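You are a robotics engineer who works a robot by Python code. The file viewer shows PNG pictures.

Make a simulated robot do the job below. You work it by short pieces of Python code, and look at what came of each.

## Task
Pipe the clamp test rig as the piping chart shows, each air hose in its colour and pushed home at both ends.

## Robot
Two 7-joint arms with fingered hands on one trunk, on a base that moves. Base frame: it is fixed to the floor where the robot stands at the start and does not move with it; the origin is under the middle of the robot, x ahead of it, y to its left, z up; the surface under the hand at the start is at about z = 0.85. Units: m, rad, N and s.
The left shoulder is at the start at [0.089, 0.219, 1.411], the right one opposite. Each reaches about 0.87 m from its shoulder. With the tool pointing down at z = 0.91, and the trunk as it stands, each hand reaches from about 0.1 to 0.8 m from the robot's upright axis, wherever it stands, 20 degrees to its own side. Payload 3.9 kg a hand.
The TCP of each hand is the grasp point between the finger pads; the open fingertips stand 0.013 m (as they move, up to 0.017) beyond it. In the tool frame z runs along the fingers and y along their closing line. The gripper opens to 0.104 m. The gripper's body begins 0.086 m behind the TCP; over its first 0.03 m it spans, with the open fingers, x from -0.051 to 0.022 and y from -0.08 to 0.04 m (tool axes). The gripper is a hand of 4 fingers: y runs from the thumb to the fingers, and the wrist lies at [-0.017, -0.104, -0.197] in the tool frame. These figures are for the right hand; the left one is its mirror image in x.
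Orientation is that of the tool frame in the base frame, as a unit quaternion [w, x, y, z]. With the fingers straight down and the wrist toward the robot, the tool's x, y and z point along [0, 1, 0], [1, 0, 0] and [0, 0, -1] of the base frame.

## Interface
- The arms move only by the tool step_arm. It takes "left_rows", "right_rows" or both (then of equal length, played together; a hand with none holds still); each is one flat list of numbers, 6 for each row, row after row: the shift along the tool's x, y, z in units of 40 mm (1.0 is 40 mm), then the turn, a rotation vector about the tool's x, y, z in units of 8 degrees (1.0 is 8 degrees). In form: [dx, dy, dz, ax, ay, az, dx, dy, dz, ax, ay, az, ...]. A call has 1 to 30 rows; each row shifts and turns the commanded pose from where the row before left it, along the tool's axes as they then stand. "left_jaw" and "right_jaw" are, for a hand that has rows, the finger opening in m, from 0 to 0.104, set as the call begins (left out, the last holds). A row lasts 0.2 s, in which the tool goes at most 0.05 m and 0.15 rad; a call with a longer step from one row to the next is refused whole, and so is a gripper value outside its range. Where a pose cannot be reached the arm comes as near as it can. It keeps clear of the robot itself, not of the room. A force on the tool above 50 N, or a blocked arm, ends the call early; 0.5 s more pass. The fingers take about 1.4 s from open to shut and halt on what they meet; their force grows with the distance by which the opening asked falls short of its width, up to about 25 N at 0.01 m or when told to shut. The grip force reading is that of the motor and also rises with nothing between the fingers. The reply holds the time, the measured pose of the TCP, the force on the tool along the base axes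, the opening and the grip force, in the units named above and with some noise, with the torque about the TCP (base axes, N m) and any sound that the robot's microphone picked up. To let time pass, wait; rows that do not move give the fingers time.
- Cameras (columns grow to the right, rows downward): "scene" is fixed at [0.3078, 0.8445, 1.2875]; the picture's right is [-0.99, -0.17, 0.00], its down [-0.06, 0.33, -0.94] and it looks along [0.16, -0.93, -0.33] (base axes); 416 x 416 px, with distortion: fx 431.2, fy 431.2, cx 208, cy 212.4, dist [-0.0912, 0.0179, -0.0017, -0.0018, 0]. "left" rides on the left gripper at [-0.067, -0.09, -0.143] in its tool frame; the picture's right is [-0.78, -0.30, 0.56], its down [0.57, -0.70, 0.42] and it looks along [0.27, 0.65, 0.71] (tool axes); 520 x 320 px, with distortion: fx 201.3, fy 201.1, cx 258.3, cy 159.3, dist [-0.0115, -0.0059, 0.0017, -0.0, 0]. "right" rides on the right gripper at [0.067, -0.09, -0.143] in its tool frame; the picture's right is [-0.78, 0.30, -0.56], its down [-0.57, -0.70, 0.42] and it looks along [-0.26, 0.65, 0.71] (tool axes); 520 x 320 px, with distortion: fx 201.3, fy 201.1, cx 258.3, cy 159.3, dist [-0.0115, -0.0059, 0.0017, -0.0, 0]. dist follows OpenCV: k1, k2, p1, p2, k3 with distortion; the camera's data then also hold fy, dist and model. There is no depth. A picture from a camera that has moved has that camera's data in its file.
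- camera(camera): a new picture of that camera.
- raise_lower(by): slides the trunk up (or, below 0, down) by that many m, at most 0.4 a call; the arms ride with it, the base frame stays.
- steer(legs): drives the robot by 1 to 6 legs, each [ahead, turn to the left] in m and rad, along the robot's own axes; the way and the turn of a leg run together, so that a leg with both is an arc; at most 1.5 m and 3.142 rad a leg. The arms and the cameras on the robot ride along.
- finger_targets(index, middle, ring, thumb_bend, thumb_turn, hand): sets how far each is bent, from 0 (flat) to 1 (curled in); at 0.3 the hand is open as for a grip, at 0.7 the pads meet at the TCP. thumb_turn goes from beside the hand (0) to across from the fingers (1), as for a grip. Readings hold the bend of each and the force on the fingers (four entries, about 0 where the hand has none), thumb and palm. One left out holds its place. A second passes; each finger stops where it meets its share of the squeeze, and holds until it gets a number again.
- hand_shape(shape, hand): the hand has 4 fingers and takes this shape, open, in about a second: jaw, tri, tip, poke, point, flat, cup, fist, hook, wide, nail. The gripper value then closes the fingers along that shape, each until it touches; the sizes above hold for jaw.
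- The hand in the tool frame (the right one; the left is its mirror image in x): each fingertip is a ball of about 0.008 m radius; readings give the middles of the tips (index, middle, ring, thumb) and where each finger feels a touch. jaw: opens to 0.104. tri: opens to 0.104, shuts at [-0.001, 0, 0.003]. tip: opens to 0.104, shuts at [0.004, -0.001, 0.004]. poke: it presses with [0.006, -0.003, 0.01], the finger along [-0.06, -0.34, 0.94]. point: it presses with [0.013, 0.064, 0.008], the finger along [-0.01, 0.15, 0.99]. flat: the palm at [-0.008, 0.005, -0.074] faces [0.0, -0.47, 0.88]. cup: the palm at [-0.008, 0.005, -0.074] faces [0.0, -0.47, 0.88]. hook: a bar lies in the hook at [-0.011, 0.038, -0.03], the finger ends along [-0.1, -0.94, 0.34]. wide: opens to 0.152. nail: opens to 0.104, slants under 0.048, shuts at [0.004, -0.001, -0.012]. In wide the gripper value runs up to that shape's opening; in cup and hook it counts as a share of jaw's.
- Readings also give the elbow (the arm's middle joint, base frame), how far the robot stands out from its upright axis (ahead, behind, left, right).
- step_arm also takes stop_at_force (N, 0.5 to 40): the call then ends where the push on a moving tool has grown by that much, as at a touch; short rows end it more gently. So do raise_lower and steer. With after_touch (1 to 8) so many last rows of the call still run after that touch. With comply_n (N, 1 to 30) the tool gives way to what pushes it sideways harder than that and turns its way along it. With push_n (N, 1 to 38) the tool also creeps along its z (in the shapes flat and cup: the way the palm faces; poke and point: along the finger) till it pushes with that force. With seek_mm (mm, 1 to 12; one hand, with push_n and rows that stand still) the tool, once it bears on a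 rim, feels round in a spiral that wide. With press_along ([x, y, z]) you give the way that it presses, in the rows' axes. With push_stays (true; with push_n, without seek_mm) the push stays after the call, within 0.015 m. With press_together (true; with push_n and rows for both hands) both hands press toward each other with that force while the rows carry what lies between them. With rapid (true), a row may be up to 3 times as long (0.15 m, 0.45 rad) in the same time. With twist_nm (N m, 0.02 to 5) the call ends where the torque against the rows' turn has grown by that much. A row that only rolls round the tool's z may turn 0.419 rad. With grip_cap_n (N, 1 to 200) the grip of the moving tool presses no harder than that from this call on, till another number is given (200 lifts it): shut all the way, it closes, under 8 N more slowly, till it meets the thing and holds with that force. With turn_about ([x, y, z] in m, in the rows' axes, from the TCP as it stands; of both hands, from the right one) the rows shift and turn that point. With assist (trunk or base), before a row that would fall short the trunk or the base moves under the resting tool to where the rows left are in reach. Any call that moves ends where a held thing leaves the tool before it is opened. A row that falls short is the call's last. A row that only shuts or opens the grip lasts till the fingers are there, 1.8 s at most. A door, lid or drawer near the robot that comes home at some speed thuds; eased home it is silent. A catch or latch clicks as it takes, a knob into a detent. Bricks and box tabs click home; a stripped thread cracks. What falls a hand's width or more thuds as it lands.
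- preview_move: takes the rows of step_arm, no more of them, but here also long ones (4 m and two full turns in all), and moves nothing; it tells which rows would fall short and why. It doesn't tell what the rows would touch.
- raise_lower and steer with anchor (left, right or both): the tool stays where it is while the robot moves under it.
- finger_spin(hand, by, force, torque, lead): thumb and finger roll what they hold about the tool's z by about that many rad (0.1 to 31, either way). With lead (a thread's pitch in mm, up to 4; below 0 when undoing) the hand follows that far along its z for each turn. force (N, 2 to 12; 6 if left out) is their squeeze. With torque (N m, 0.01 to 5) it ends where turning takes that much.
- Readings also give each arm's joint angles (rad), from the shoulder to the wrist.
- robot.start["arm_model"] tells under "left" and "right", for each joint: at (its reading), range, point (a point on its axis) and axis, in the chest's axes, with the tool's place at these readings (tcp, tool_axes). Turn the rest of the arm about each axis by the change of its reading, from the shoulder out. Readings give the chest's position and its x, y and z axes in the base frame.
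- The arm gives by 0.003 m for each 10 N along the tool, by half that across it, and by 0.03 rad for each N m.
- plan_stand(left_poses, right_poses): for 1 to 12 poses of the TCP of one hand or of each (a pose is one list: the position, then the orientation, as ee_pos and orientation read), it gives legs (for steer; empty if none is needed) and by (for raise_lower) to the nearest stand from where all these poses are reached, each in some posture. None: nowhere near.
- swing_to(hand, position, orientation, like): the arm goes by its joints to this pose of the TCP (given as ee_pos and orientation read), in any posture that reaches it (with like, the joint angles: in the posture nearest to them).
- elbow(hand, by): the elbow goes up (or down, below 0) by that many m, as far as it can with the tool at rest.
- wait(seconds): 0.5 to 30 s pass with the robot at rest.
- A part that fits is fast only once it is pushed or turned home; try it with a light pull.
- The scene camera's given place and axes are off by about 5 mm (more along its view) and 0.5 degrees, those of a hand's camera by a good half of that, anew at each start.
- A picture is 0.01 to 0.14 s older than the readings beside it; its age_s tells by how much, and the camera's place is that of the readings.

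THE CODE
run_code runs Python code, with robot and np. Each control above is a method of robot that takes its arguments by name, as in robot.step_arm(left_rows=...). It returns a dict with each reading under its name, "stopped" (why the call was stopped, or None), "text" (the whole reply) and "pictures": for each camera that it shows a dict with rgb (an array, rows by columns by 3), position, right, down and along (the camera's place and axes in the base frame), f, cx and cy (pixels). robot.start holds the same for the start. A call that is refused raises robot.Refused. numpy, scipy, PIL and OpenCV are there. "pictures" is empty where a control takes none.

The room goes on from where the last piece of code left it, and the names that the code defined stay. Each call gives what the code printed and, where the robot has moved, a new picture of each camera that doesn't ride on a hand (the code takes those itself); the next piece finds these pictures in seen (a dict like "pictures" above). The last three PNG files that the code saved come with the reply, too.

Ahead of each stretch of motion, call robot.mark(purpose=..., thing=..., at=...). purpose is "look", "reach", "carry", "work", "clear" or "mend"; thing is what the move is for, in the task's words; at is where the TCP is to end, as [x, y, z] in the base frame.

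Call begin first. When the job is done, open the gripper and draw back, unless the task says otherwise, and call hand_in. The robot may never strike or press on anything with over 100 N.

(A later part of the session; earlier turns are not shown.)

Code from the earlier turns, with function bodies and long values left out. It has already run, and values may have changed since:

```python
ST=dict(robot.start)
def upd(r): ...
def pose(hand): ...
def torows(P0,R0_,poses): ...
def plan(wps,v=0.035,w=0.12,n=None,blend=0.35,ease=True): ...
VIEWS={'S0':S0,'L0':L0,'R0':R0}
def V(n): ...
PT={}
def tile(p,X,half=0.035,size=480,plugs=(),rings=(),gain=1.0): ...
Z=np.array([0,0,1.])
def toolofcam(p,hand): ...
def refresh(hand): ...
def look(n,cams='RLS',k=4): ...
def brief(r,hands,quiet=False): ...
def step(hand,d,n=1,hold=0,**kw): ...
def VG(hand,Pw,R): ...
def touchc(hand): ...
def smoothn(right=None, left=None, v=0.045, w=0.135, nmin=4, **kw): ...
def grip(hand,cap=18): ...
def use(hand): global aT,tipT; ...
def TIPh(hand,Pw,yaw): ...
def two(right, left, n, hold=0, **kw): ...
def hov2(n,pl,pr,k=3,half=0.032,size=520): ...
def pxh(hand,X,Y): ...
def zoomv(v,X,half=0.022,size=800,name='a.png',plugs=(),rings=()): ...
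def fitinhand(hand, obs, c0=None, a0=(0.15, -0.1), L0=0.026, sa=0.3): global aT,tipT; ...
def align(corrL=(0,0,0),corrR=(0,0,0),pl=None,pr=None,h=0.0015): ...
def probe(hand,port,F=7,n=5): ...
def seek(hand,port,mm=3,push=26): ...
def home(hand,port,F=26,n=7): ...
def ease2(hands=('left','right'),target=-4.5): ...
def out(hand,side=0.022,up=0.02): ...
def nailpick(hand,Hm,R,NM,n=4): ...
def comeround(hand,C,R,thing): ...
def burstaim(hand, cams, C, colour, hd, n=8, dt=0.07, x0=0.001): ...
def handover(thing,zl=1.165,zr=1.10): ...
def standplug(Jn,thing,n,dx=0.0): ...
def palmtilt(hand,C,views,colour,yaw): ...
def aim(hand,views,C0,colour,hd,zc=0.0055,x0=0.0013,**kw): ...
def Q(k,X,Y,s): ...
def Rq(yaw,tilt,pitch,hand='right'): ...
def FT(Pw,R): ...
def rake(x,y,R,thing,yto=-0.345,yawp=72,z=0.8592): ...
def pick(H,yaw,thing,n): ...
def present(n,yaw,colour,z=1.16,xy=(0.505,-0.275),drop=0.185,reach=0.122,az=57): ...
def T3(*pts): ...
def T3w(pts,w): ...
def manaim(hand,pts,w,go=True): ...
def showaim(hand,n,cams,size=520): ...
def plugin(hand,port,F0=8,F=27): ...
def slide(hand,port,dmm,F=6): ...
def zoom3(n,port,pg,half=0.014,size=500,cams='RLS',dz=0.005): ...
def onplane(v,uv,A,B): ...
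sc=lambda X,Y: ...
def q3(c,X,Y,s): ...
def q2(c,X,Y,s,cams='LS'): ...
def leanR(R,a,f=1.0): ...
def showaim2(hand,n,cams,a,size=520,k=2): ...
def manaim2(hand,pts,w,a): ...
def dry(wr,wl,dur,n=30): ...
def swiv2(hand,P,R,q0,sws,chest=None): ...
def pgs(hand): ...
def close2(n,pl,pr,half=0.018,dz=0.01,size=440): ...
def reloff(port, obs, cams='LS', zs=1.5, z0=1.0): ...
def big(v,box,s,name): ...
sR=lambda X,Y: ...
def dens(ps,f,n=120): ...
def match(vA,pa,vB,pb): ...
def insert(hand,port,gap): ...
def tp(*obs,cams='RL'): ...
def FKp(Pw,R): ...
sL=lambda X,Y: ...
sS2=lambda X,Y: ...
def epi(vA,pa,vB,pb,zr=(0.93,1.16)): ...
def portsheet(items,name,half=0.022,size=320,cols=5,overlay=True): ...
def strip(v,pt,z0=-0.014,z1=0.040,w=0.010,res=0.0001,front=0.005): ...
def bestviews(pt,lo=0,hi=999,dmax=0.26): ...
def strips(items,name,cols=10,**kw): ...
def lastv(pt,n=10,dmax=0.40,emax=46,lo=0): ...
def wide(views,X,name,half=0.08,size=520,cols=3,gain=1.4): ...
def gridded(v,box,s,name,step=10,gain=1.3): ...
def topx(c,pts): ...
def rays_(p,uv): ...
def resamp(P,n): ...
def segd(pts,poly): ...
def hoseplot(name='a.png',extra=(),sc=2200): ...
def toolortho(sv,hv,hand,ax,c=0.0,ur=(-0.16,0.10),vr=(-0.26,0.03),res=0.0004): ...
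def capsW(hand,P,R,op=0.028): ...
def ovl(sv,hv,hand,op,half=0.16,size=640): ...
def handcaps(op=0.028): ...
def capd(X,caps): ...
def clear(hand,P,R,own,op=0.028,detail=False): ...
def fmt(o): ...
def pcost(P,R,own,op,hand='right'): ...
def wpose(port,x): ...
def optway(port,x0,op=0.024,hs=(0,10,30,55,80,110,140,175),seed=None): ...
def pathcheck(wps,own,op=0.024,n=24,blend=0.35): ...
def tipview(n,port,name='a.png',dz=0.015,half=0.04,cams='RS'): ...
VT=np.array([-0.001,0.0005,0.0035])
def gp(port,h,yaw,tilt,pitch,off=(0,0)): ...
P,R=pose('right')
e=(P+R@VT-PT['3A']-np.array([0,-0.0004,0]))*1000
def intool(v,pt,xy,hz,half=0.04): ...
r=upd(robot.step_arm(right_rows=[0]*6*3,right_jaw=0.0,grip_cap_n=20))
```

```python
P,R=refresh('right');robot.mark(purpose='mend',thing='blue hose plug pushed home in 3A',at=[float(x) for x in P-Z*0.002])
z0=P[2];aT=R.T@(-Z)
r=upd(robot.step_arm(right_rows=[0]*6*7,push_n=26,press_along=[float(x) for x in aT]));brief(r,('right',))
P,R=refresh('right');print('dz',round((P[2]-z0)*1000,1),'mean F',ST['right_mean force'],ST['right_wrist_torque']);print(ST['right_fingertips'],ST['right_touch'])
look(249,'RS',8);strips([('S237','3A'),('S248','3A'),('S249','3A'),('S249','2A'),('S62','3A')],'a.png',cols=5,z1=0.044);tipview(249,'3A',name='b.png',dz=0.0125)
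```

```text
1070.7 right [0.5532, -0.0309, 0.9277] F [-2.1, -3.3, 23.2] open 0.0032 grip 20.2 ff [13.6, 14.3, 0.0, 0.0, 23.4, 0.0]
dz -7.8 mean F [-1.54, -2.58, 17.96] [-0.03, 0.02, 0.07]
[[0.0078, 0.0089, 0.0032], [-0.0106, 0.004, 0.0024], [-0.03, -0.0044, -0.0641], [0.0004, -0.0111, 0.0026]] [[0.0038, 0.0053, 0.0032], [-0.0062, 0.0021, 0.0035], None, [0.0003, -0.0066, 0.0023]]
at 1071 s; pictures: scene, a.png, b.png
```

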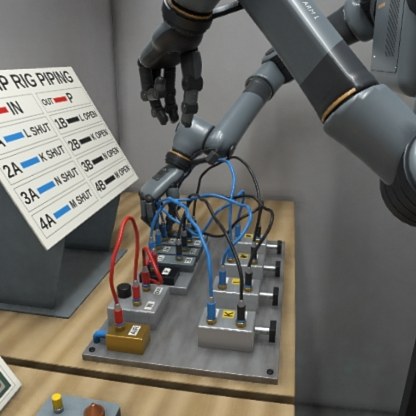

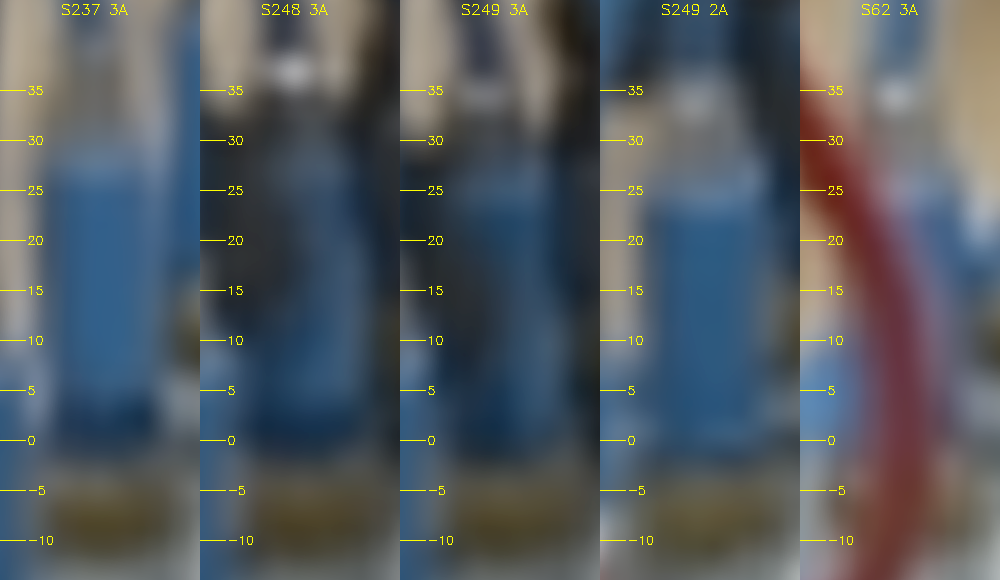

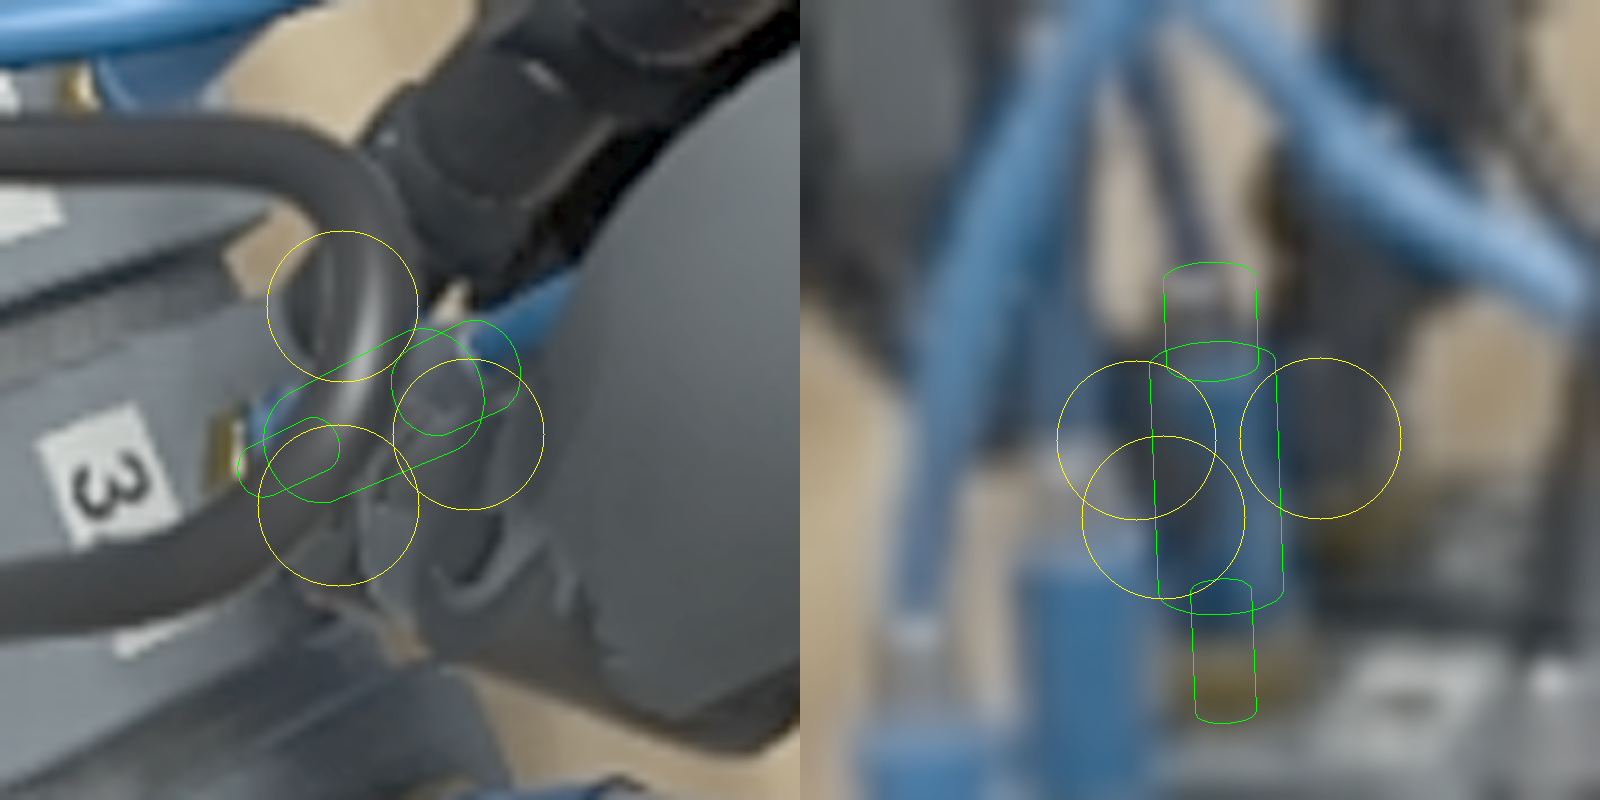

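```python
F=float(ST['right_force'][2]);z0=refresh('right')[0][2]
r=step('right',[0,0,0.010],n=1,hold=2);F2=(ST['right_mean force'][2]+ST['right_force'][2])/2;k=float(np.clip((F-F2)/10,1.4,2.8));print(F2,k)
d=float(np.clip((F2+3.0)/k,0,7))
if d>0.6:
    r=step('right',[0,0,d/1000],n=1,hold=2);print(d,ST['right_mean force'])
print('dz',round((refresh('right')[0][2]-z0)*1000,1),ST['right_fingertips'])
look(250,'RS',8);strips([('S237','3A'),('S249','3A'),('S250','3A'),('S250','2A'),('S62','3A')],'a.png',cols=5,z1=0.044)
```

```text
1071.5 right [0.5527, -0.0303, 0.9286] F [-1.1, -1.2, 5.7] open 0.0027 grip 20.2 ff [13.4, 13.7, 0.0, 0.1, 19.1, 0.0]
6.375 1.6824999999999999
  1073.0 right [0.5519, -0.0316, 0.9289] F [-1.6, -0.3, 0.5] open 0.0017 grip 20.2 ff [12.7, 11.7, 0.1, 0.1, 17.0, 0.1]
5.572065378900446 [-0.72, -0.29, 0.11]
dz 3.3 [[0.0085, 0.01, 0.0048], [-0.0114, 0.0034, 0.0027], [-0.03, -0.0044, -0.0641], [0.0003, -0.009, 0.003]]
at 1073 s; pictures: scene, a.png
```

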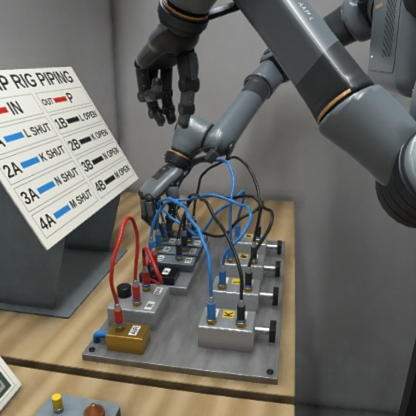

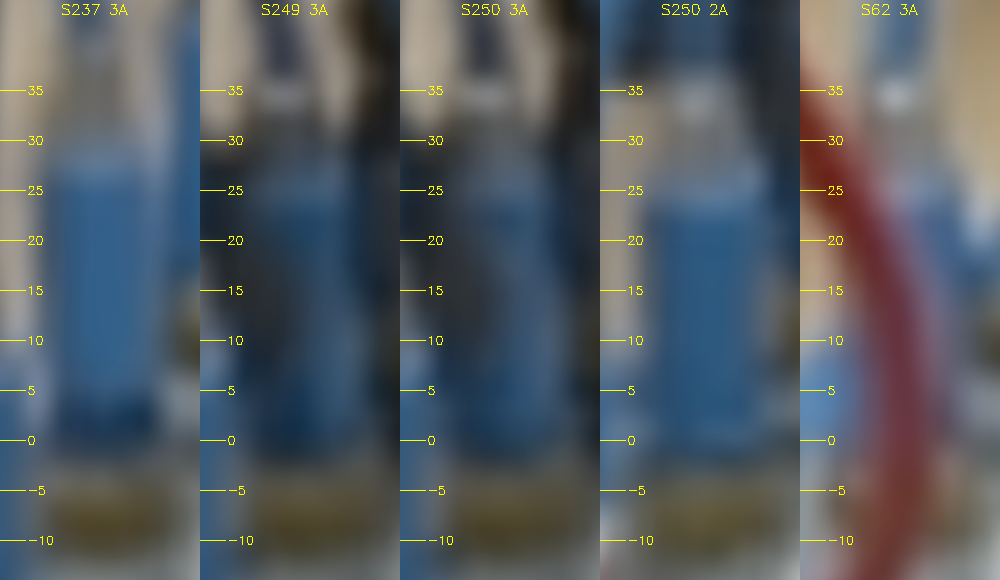

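```python
r=step('right',[0,0,0.003],n=1,hold=2);print(ST['right_mean force'],ST['right_fingertips'])
look(251,'RS',8);strips([('S237','3A'),('S250','3A'),('S251','3A'),('S251','2A'),('S62','3A')],'a.png',cols=5,z1=0.044)
```

```text
1073.7 right [0.552, -0.0309, 0.9298] F [0.0, -0.4, -5.4] open 0.0016 grip 20.1 ff [11.7, 11.5, 0.0, 0.0, 15.9, 0.1]
[-0.92, -0.25, -4.99] [[0.0085, 0.01, 0.0048], [-0.0114, 0.0034, 0.0027], [-0.03, -0.0044, -0.0641], [0.0003, -0.009, 0.003]]
at 1074 s; pictures: scene, a.png
```

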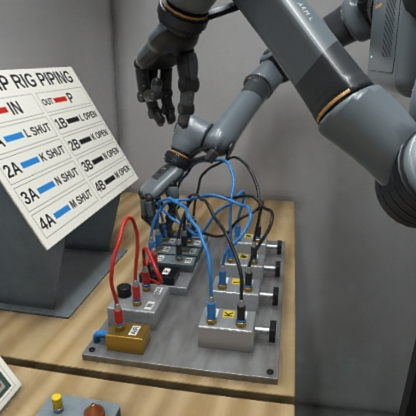

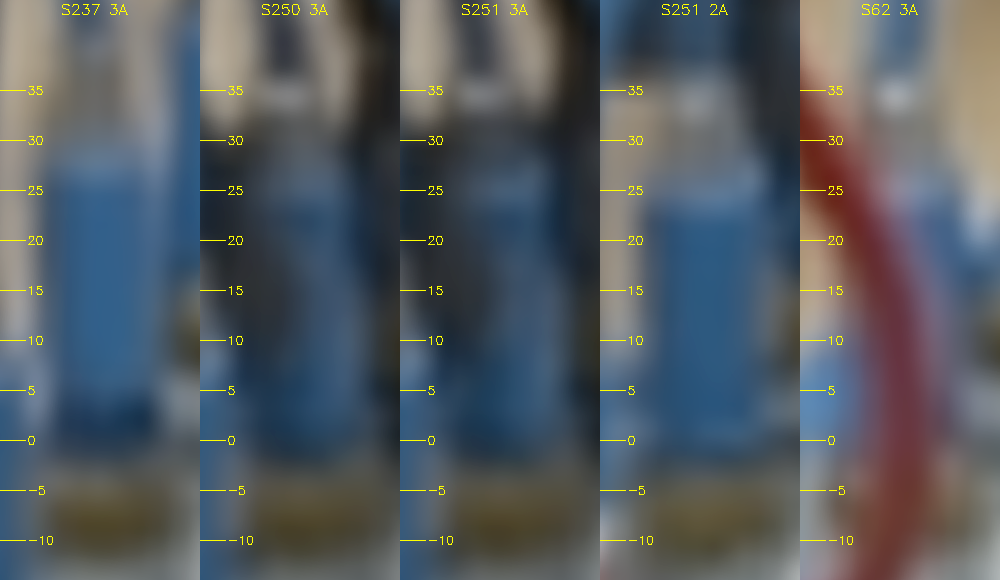

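```python
strips([(v,'1A') for v in ['R242','R246','R247','R249','R250','R251']]+[(v,'P') for v in ['R242','R246','R249','R251']]+[(v,'1B') for v in ['R242','R246','R249','R251']]+[(v,'OUT') for v in ['R239','R242','R246','R249']]+[('R239','IN'),('R238','IN')],'a.png',z0=-0.014,z1=0.032,w=0.009,res=0.00009,front=0.006)
out_=[]
for hand in('right','left'):
    for yaw in range(-130,131,10):
        for tilt in range(-40,21,10):
            for pitch in(-8,0,8):
                R=Rq(yaw,tilt,pitch,hand);P,R=VG(hand,PT['1A']+Z*0.019,R);o=clear(hand,P,R,'1A',0.024)
                if o['plug'][0]<0.004 or o['chart']<0.010: continue
                out_.append((sum(max(0,0.002-v[0])/(0.02+v[1]) for v in o['hose'].values()),hand,yaw,tilt,pitch,o))
out_.sort(key=lambda x:x[0])
for x in out_[:16]: print('  ',round(x[0],2),x[1:5],fmt(x[5]))
```

```text
0.0 ('right', -20, 10, 8) plug 20(1B) own 7 chart 30 low 0.917 knob 122 2A-KS:3@56 1A-LS:2@49
   0.0 ('right', -10, 10, 8) plug 16(1B) own 7 chart 33 low 0.917 knob 126 2A-KS:4@56
   0.0 ('right', 110, -10, 8) plug 8(2A) own 7 chart 17 low 0.918 knob 101 
   0.0 ('right', 120, -10, 8) plug 9(P) own 7 chart 11 low 0.918 knob 97 
   0.0 ('left', -70, -20, -8) plug 6(P) own 7 chart 10 low 0.920 knob 97 
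   0.0 ('left', -60, -30, -8) plug 4(P) own 7 chart 10 low 0.920 knob 93 
   0.0 ('left', -60, -20, -8) plug 5(P) own 7 chart 14 low 0.920 knob 98 
   0.0 ('left', -60, -10, -8) plug 6(P) own 7 chart 25 low 0.919 knob 103 2A-KS:4@191
   0.0 ('left', -60, -10, 0) plug 4(2A) own 7 chart 19 low 0.920 knob 108 
   0.0 ('left', -50, -40, 0) plug 6(P) own 7 chart 14 low 0.916 knob 93 
   0.0 ('left', -50, -30, 0) plug 8(P) own 7 chart 11 low 0.917 knob 100 
   0.0 ('left', -50, -20, -8) plug 6(P) own 7 chart 19 low 0.920 knob 101 
   0.0 ('left', -50, -20, 0) plug 10(P) own 7 chart 12 low 0.919 knob 107 
   0.0 ('left', -50, -10, 0) plug 8(2A) own 7 chart 21 low 0.920 knob 112 
   0.0 ('left', -50, -10, 8) plug 7(2A) own 7 chart 13 low 0.918 knob 115 
   0.0 ('left', -40, -40, 8) plug 9(P) own 6 chart 14 low 0.914 knob 96
at 1074 s; pictures: a.png
```

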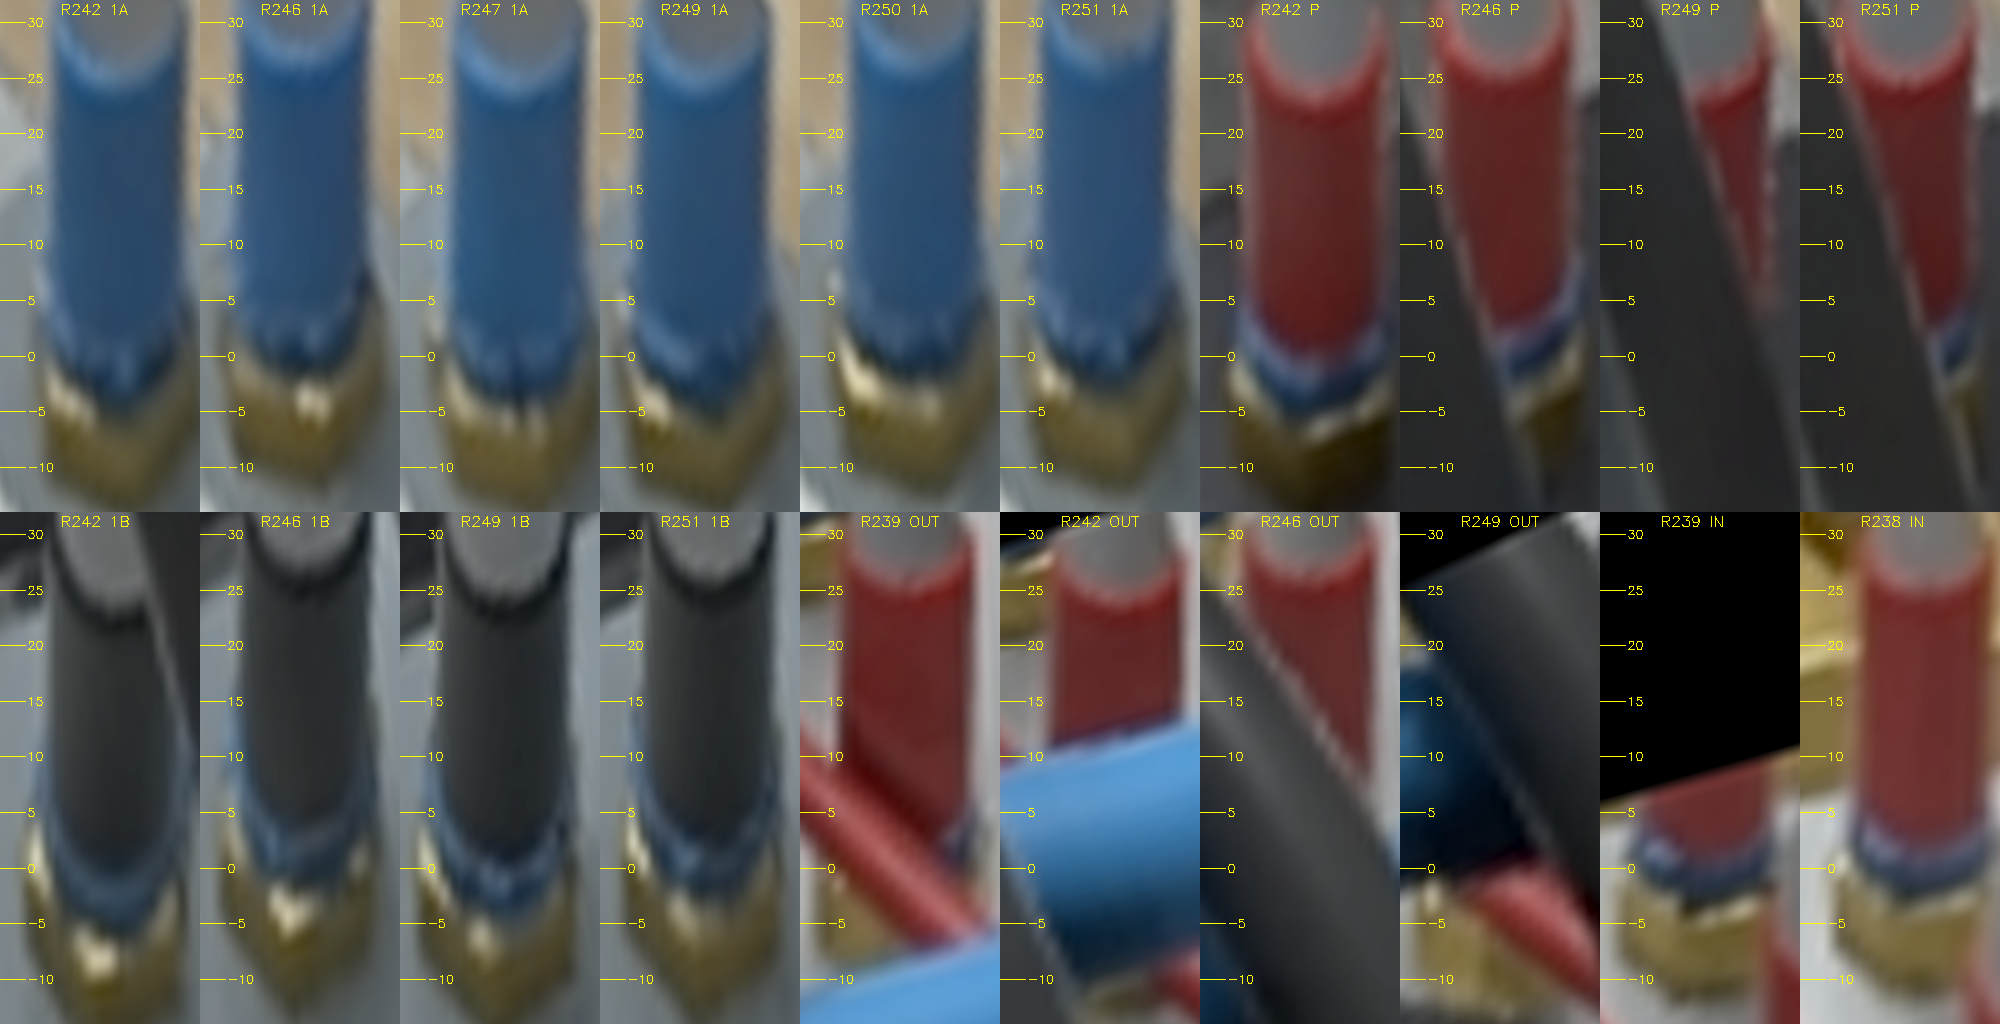

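```python
wB=[wpose('3A',(3,-2,12,39,-4,6)),wpose('3A',(7,1,32,39,-6,7)),wpose('3A',(10,6,58,37,-7,7)),wpose('3A',(10,7,90,37,-8,8)),wpose('3A',(5,25,150,36,-7,8)),wpose('OUT',(2,-30,155,31,-2,6)),wpose('OUT',(-3,-3,100,30,-2,5)),wpose('OUT',(-2,-2,55,30,-1,6)),gp('OUT',45,30,0,6,(-1,-1))]
pathcheck(wB,'3A',n=30)
wLq=[VG('left',[0.41,0.42,1.19],Rq(-50,0,0,'left'))]
refresh('left')
pr=plan([pose('right')]+wB+[gp('OUT',12,30,0,6)],n=30);pl=plan([pose('left')]+wLq,n=14);pl=pl+[pl[-1]]*16
print(robot.preview_move(right_rows=torows(*pose('right'),pr),left_rows=torows(*pose('left'),pl))['text'][:600])
print(fmt(clear('right',*gp('OUT',19,30,0,6),'OUT',0.024)));print(fmt(clear('right',*gp('OUT',13,30,0,6),'OUT',0.006)))
```

```text
[552. -31. 939.] plug 13(2A) own 6 chart 23 low 0.924 knob 201 4A-MS:-6@128 3B-NO:3@41
[557. -28. 970.] plug 20(2A) own 14 chart 18 low 0.954 knob 208 
[ 560.  -23. 1001.] plug 43(2A) own 42 chart 21 low 0.985 knob 215 
[ 559.  -20. 1032.] plug 71(2A) own 72 chart 34 low 1.015 knob 226 
[ 557.  -11. 1062.] plug 99(2A) own 101 chart 50 low 1.045 knob 234 
[ 553.    8. 1085.] plug 120(2A) own 126 chart 64 low 1.068 knob 234 
[ 547.   39. 1087.] plug 123(1A) own 140 chart 71 low 1.071 knob 213 
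[ 542.   70. 1088.] plug 123(1A) own 155 chart 77 low 1.072 knob 195 
[ 537.  101. 1088.] plug 125(P) own 175 chart 84 low 1.073 knob 179 
[ 531.  131. 1089.] plug 126(P) own 197 chart 91 low 1.074 knob 167 
[ 526.  162. 1085.] plug 122(OUT) own 218 chart 95 low 1.070 knob 155 
[ 523.  179. 1059.] plug 96(OUT) own 219 chart 88 low 1.045 knob 128 
[ 521.  190. 1030.] plug 68(OUT) own 216 chart 78 low 1.016 knob 98 
[522. 192. 999.] plug 38(OUT) own 207 chart 64 low 0.984 knob 67 
[523. 192. 967.] plug 13(OUT) own 196 chart 59 low 0.953 knob 36 
[524. 192. 960.] plug 9(OUT) own 194 chart 59 low 0.945 knob 29 
  worst elbow y -0.365 wrist y -0.108 reach 0.479 0.578
every row is in reach
right fingertips at the last pose, as now bent (base frame): [[0.529, 0.203, 0.958], [0.533, 0.184, 0.959], [0.541, 0.166, 1.027], [0.516, 0.187, 0.961]]
every row is in reach
left fingertips at the last pose, as now bent (base frame): [[0.413, 0.396, 1.19], [0.428, 0.409, 1.191], [0.424, 0.443, 1.248], [0.391, 0.436, 1.191]]
right fingertips at the last pose, as now bent (base frame): [[0.531, 0.205, 0.925], [0.535, 0.185, 0.926], [0.542, 0.168, 0.994], [0.517, 0.188, 0.928]]
plug 18(IN) own 6 chart 56 low 0.919 knob 6 2A-KS:1@198
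plug 17(IN) own -3 chart 56 low 0.914 knob 9 2A-KS:-3@198 OUT-P:-4@92
at 1074 s; pictures: scene
```

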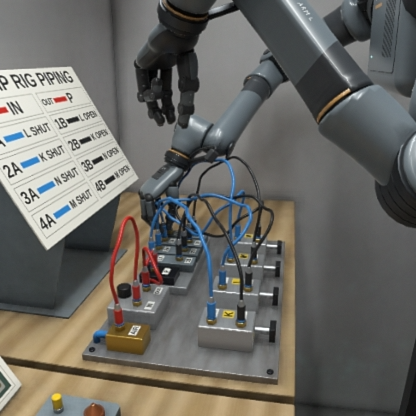

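```python
look(252,'RLS',4);big('S252',(115,100,275,270),7,'a.png');big('R252',(0,0,520,320),3,'b.png');big('L252',(260,0,470,210),6,'c.png')
```

```text
at 1074 s; pictures: a.png, b.png, c.png
```

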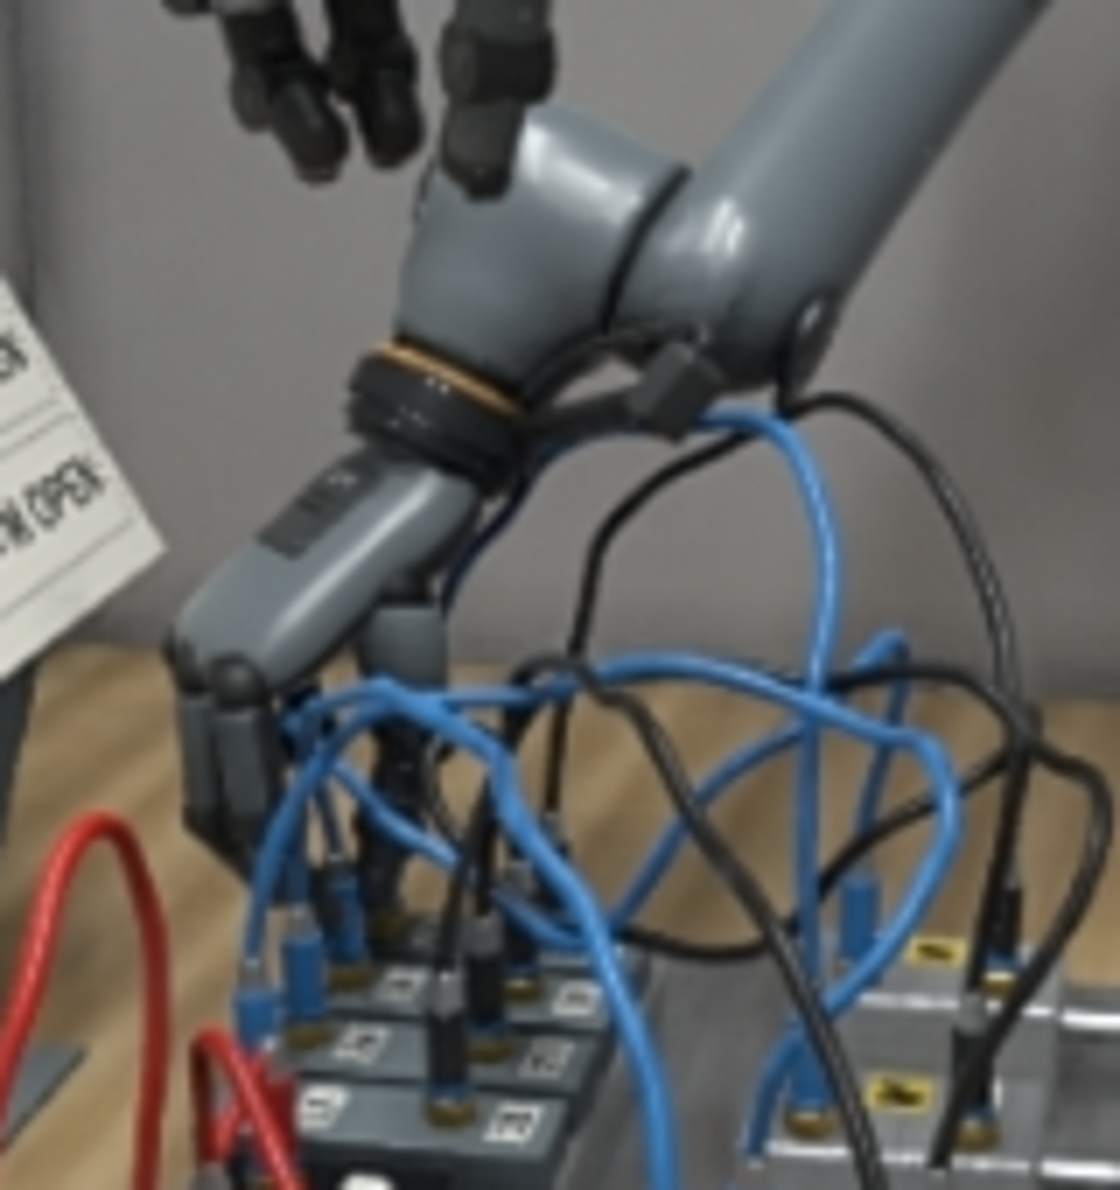

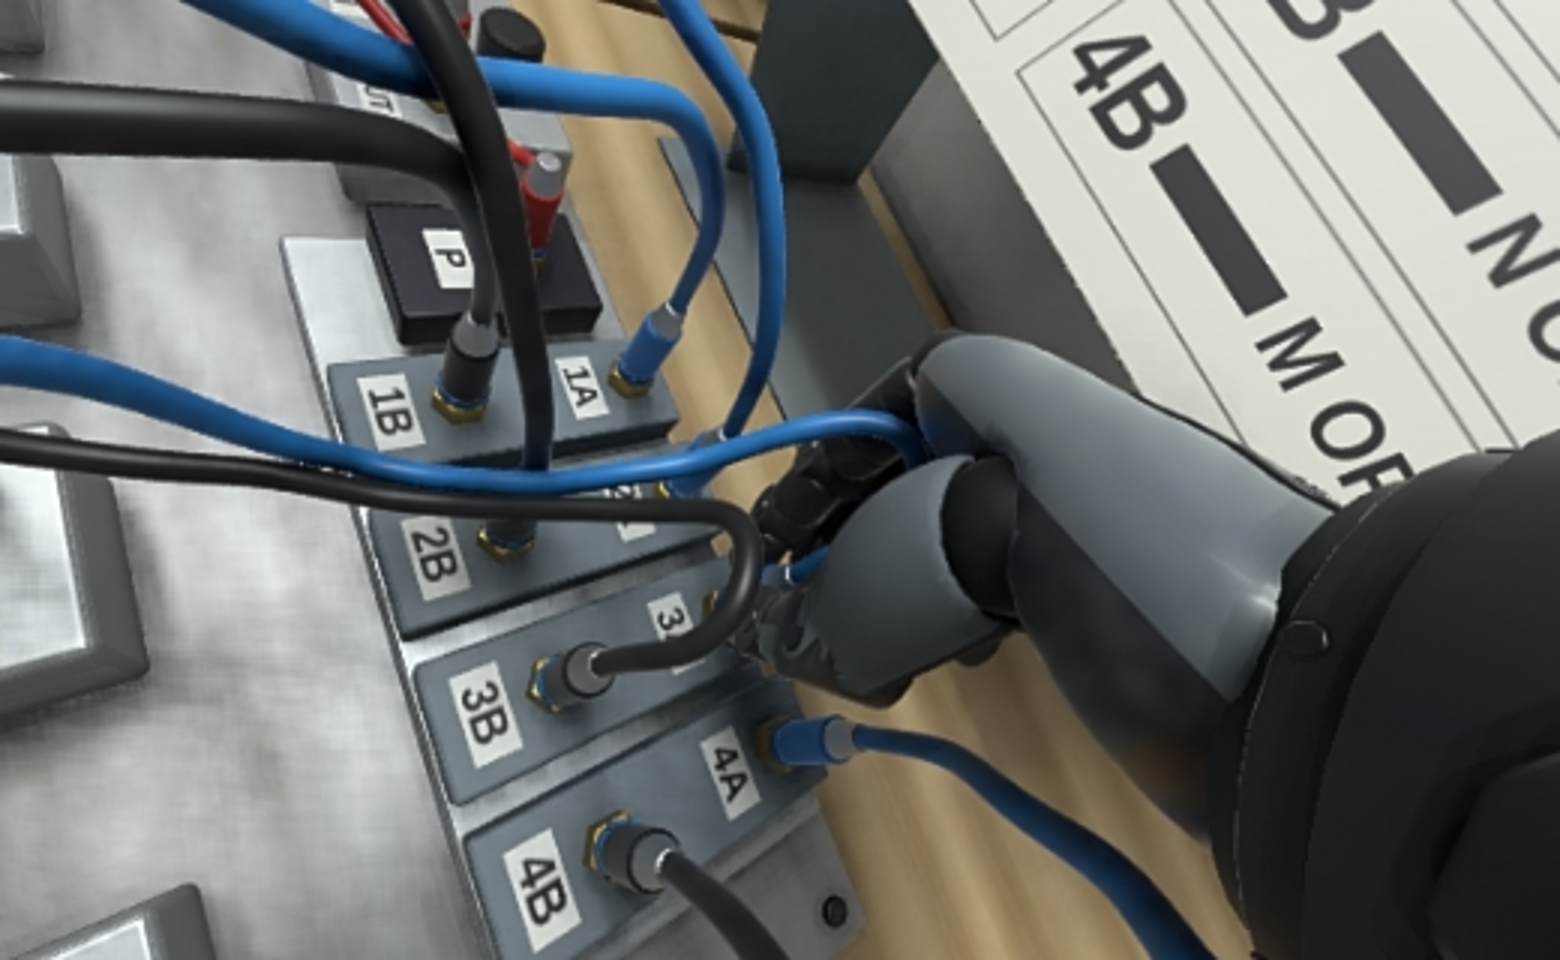

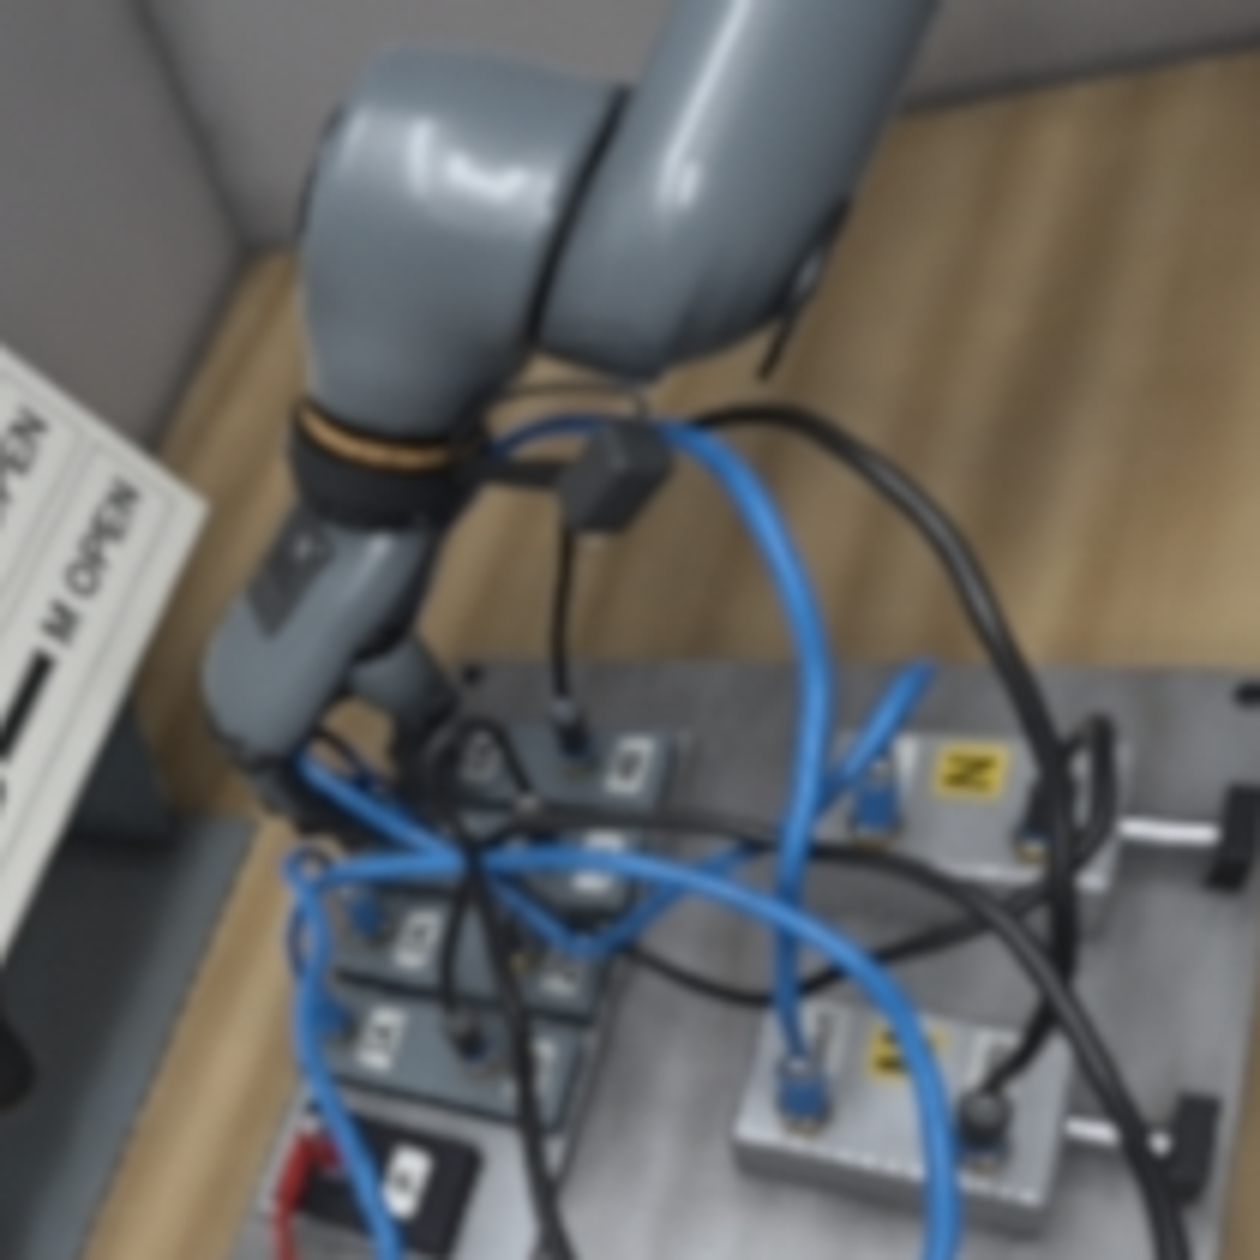

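```python
robot.mark(purpose='mend',thing='red hose plug at OUT, crept out of its port',at=[float(x) for x in gp('OUT',19,30,0,6)[0]])
r=upd(robot.step_arm(right_rows=[0]*6,right_jaw=0.025));brief(r,('right',))
r=smoothn(right=wB,left=wLq,v=0.036,hold=2,quiet=False)
look(253,'RLS',6)
big('R253',(60,0,420,320),4,'a.png');tipview(253,'OUT',name='b.png',dz=0.014)
strips([('S237','3A'),('S253','3A'),('S253','2A'),('S253','4A'),('S253','1A'),('S253','OUT'),('R253','OUT'),('R253','IN')],'c.png',cols=8,z1=0.044)
```

```text
1076.0 right [0.5498, -0.0318, 0.9296] F [-0.5, -0.5, 0.3] open 0.0259 grip 0.1 ff [0.0, 0.0, 0.0, 0.1, 0.0, 0.0]
  rows 26
  1081.6 right [0.5264, 0.1918, 0.9639] F [0.5, 0.0, -0.4] open 0.0259 grip 0.1 ff [0.0, 0.1, 0.0, 0.0, 0.1, 0.0]
  1081.6 left [0.4081, 0.417, 1.1928] F [0.2, 0.2, 0.9] open 0.0299 grip 0.0 ff [0.1, 0.0, 0.1, 0.0, 0.0, 0.1]
  err right [3.1 0.1 4.9] [ 0.3  0.  -0. ]
at 1082 s; pictures: scene, a.png, b.png, c.png
```

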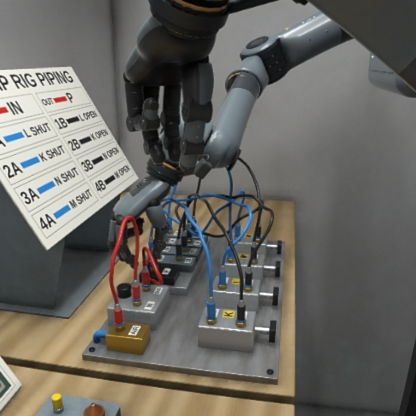

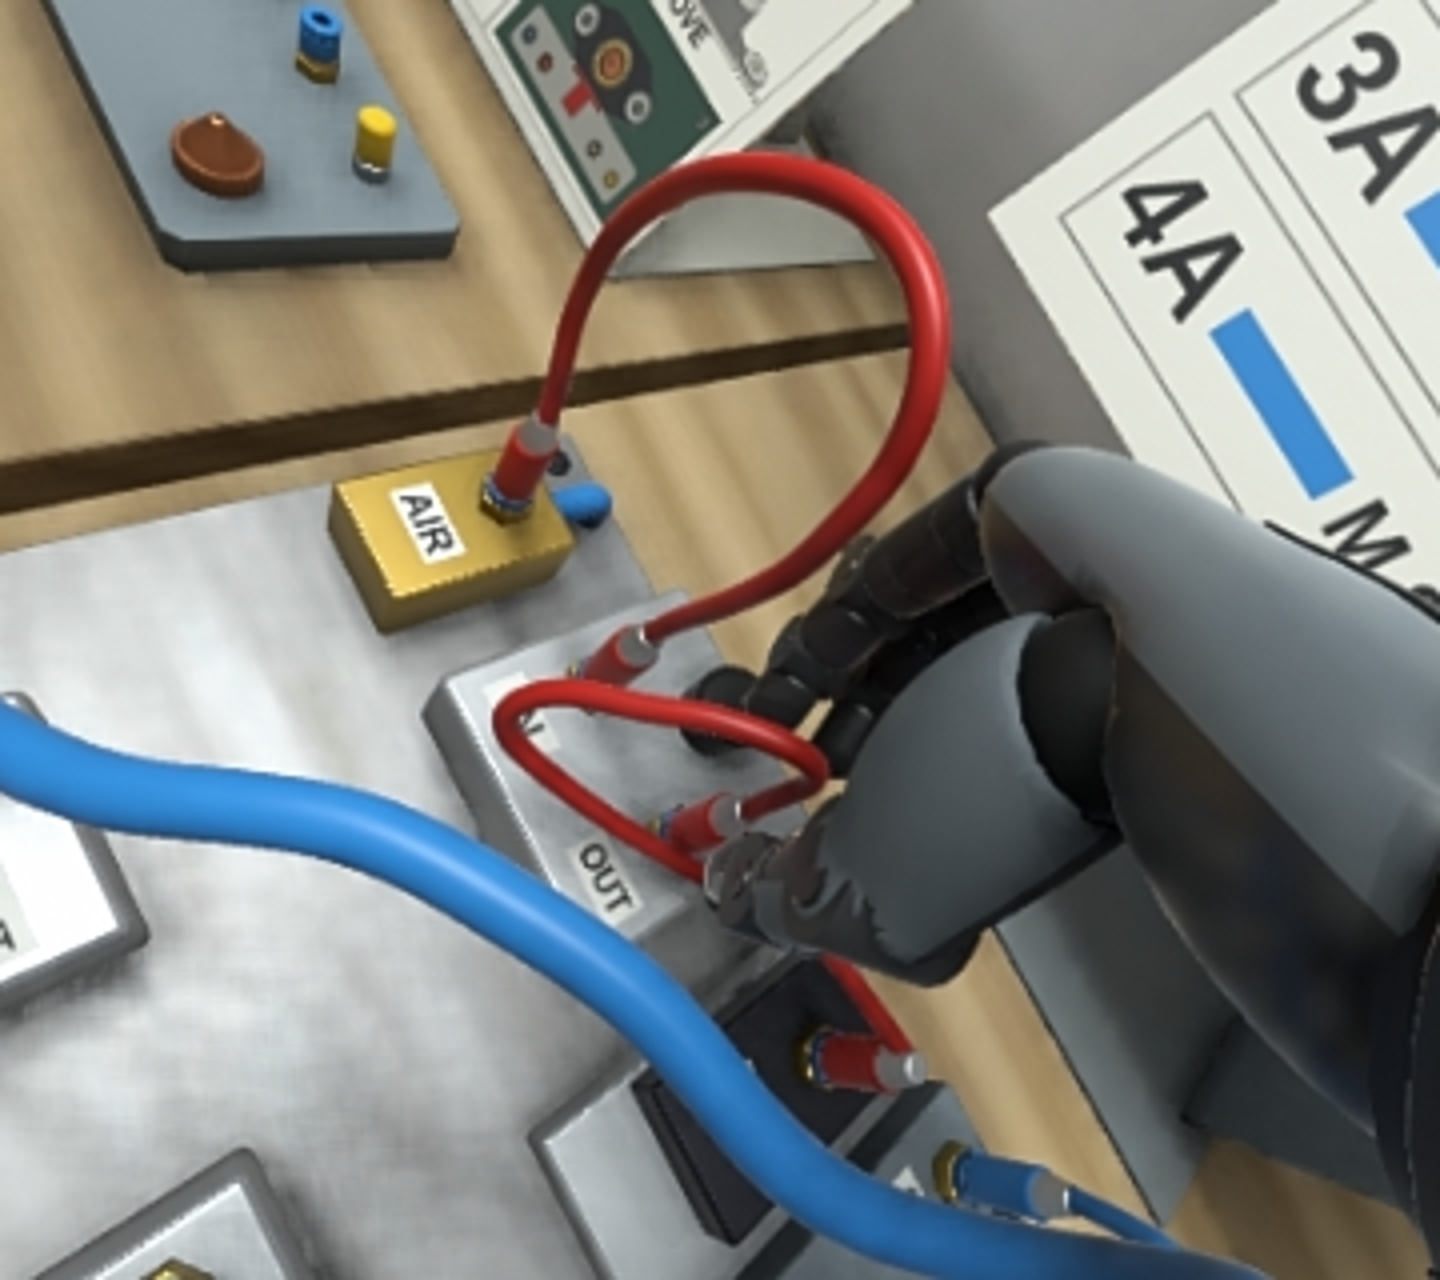

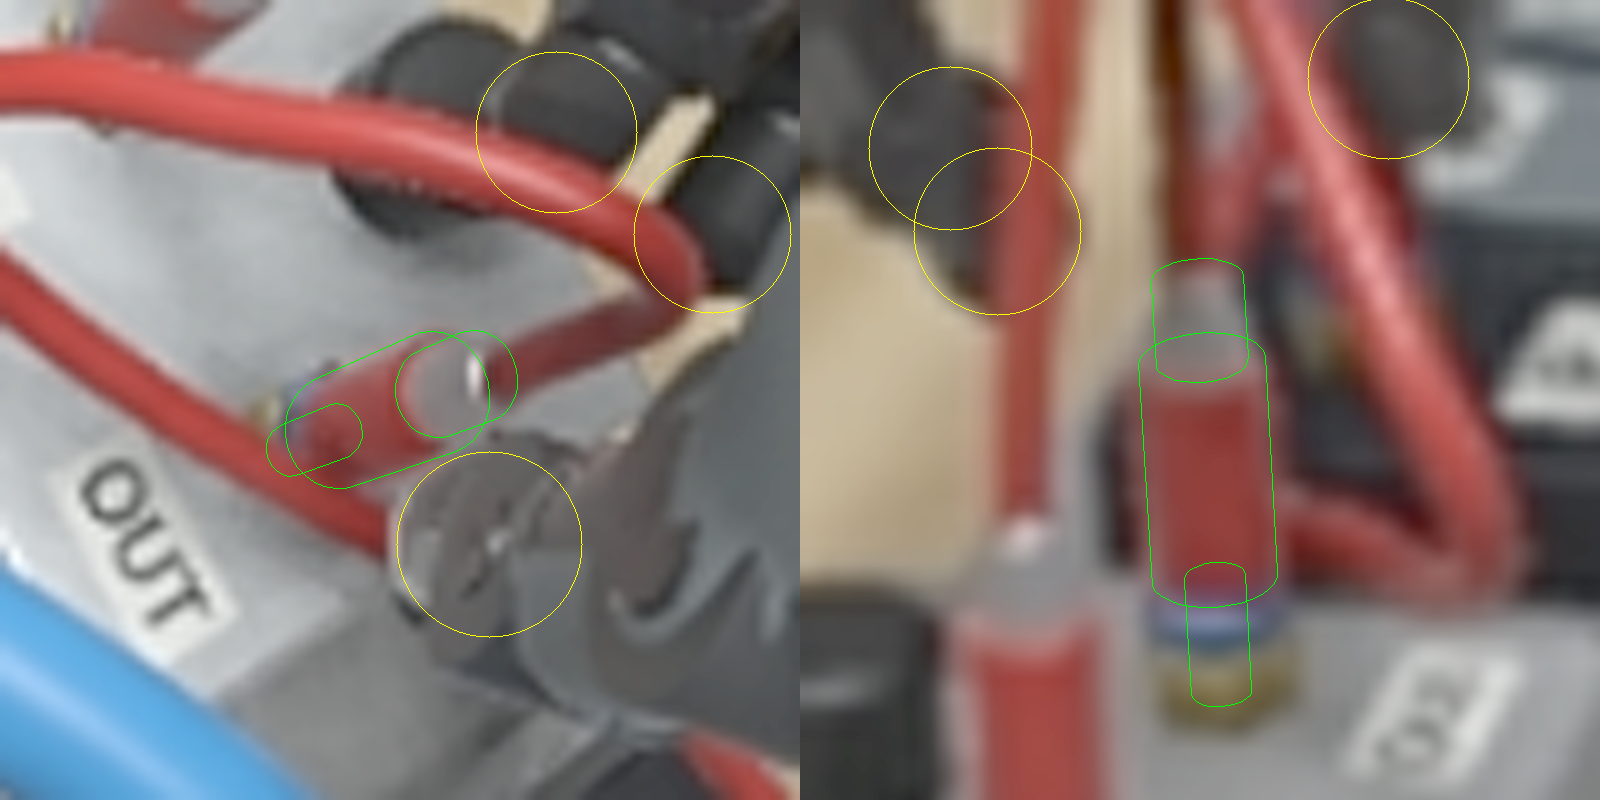

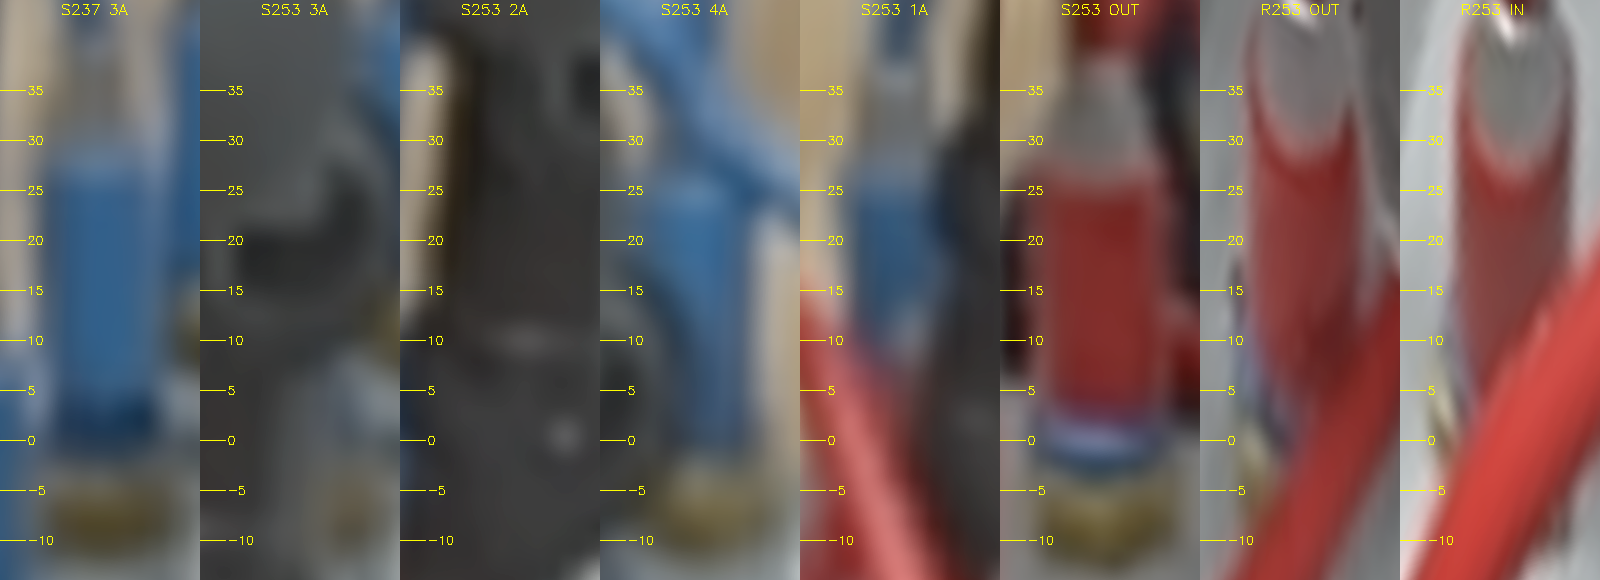

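```python
gO=gp('OUT',20,30,0,6)
r=smoothn(right=[gO],v=0.012,hold=2,quiet=False)
E=[]
for i in range(6):
    P,R=refresh('right');E.append(P+R@VT-PT['OUT'])
e=np.mean(E,0)*1000;print('V-port',e.round(1),'hand off in tool x,y',(R.T@np.r_[e[:2],0]).round(1),np.std(E,0)*1000)
look(254,'RS',4);tipview(254,'OUT',dz=0.014)
```

```text
rows 5
  1083.1 right [0.5249, 0.1929, 0.934] F [-0.8, -0.1, 0.5] open 0.0259 grip 0.0 ff [0.0, 0.1, 0.0, 0.0, 0.1, 0.1]
V-port [-1.3  2.  19.8] hand off in tool x,y [ 2.4 -0.1  0. ] [0. 0. 0.]
at 1083 s; pictures: scene, a.png
```

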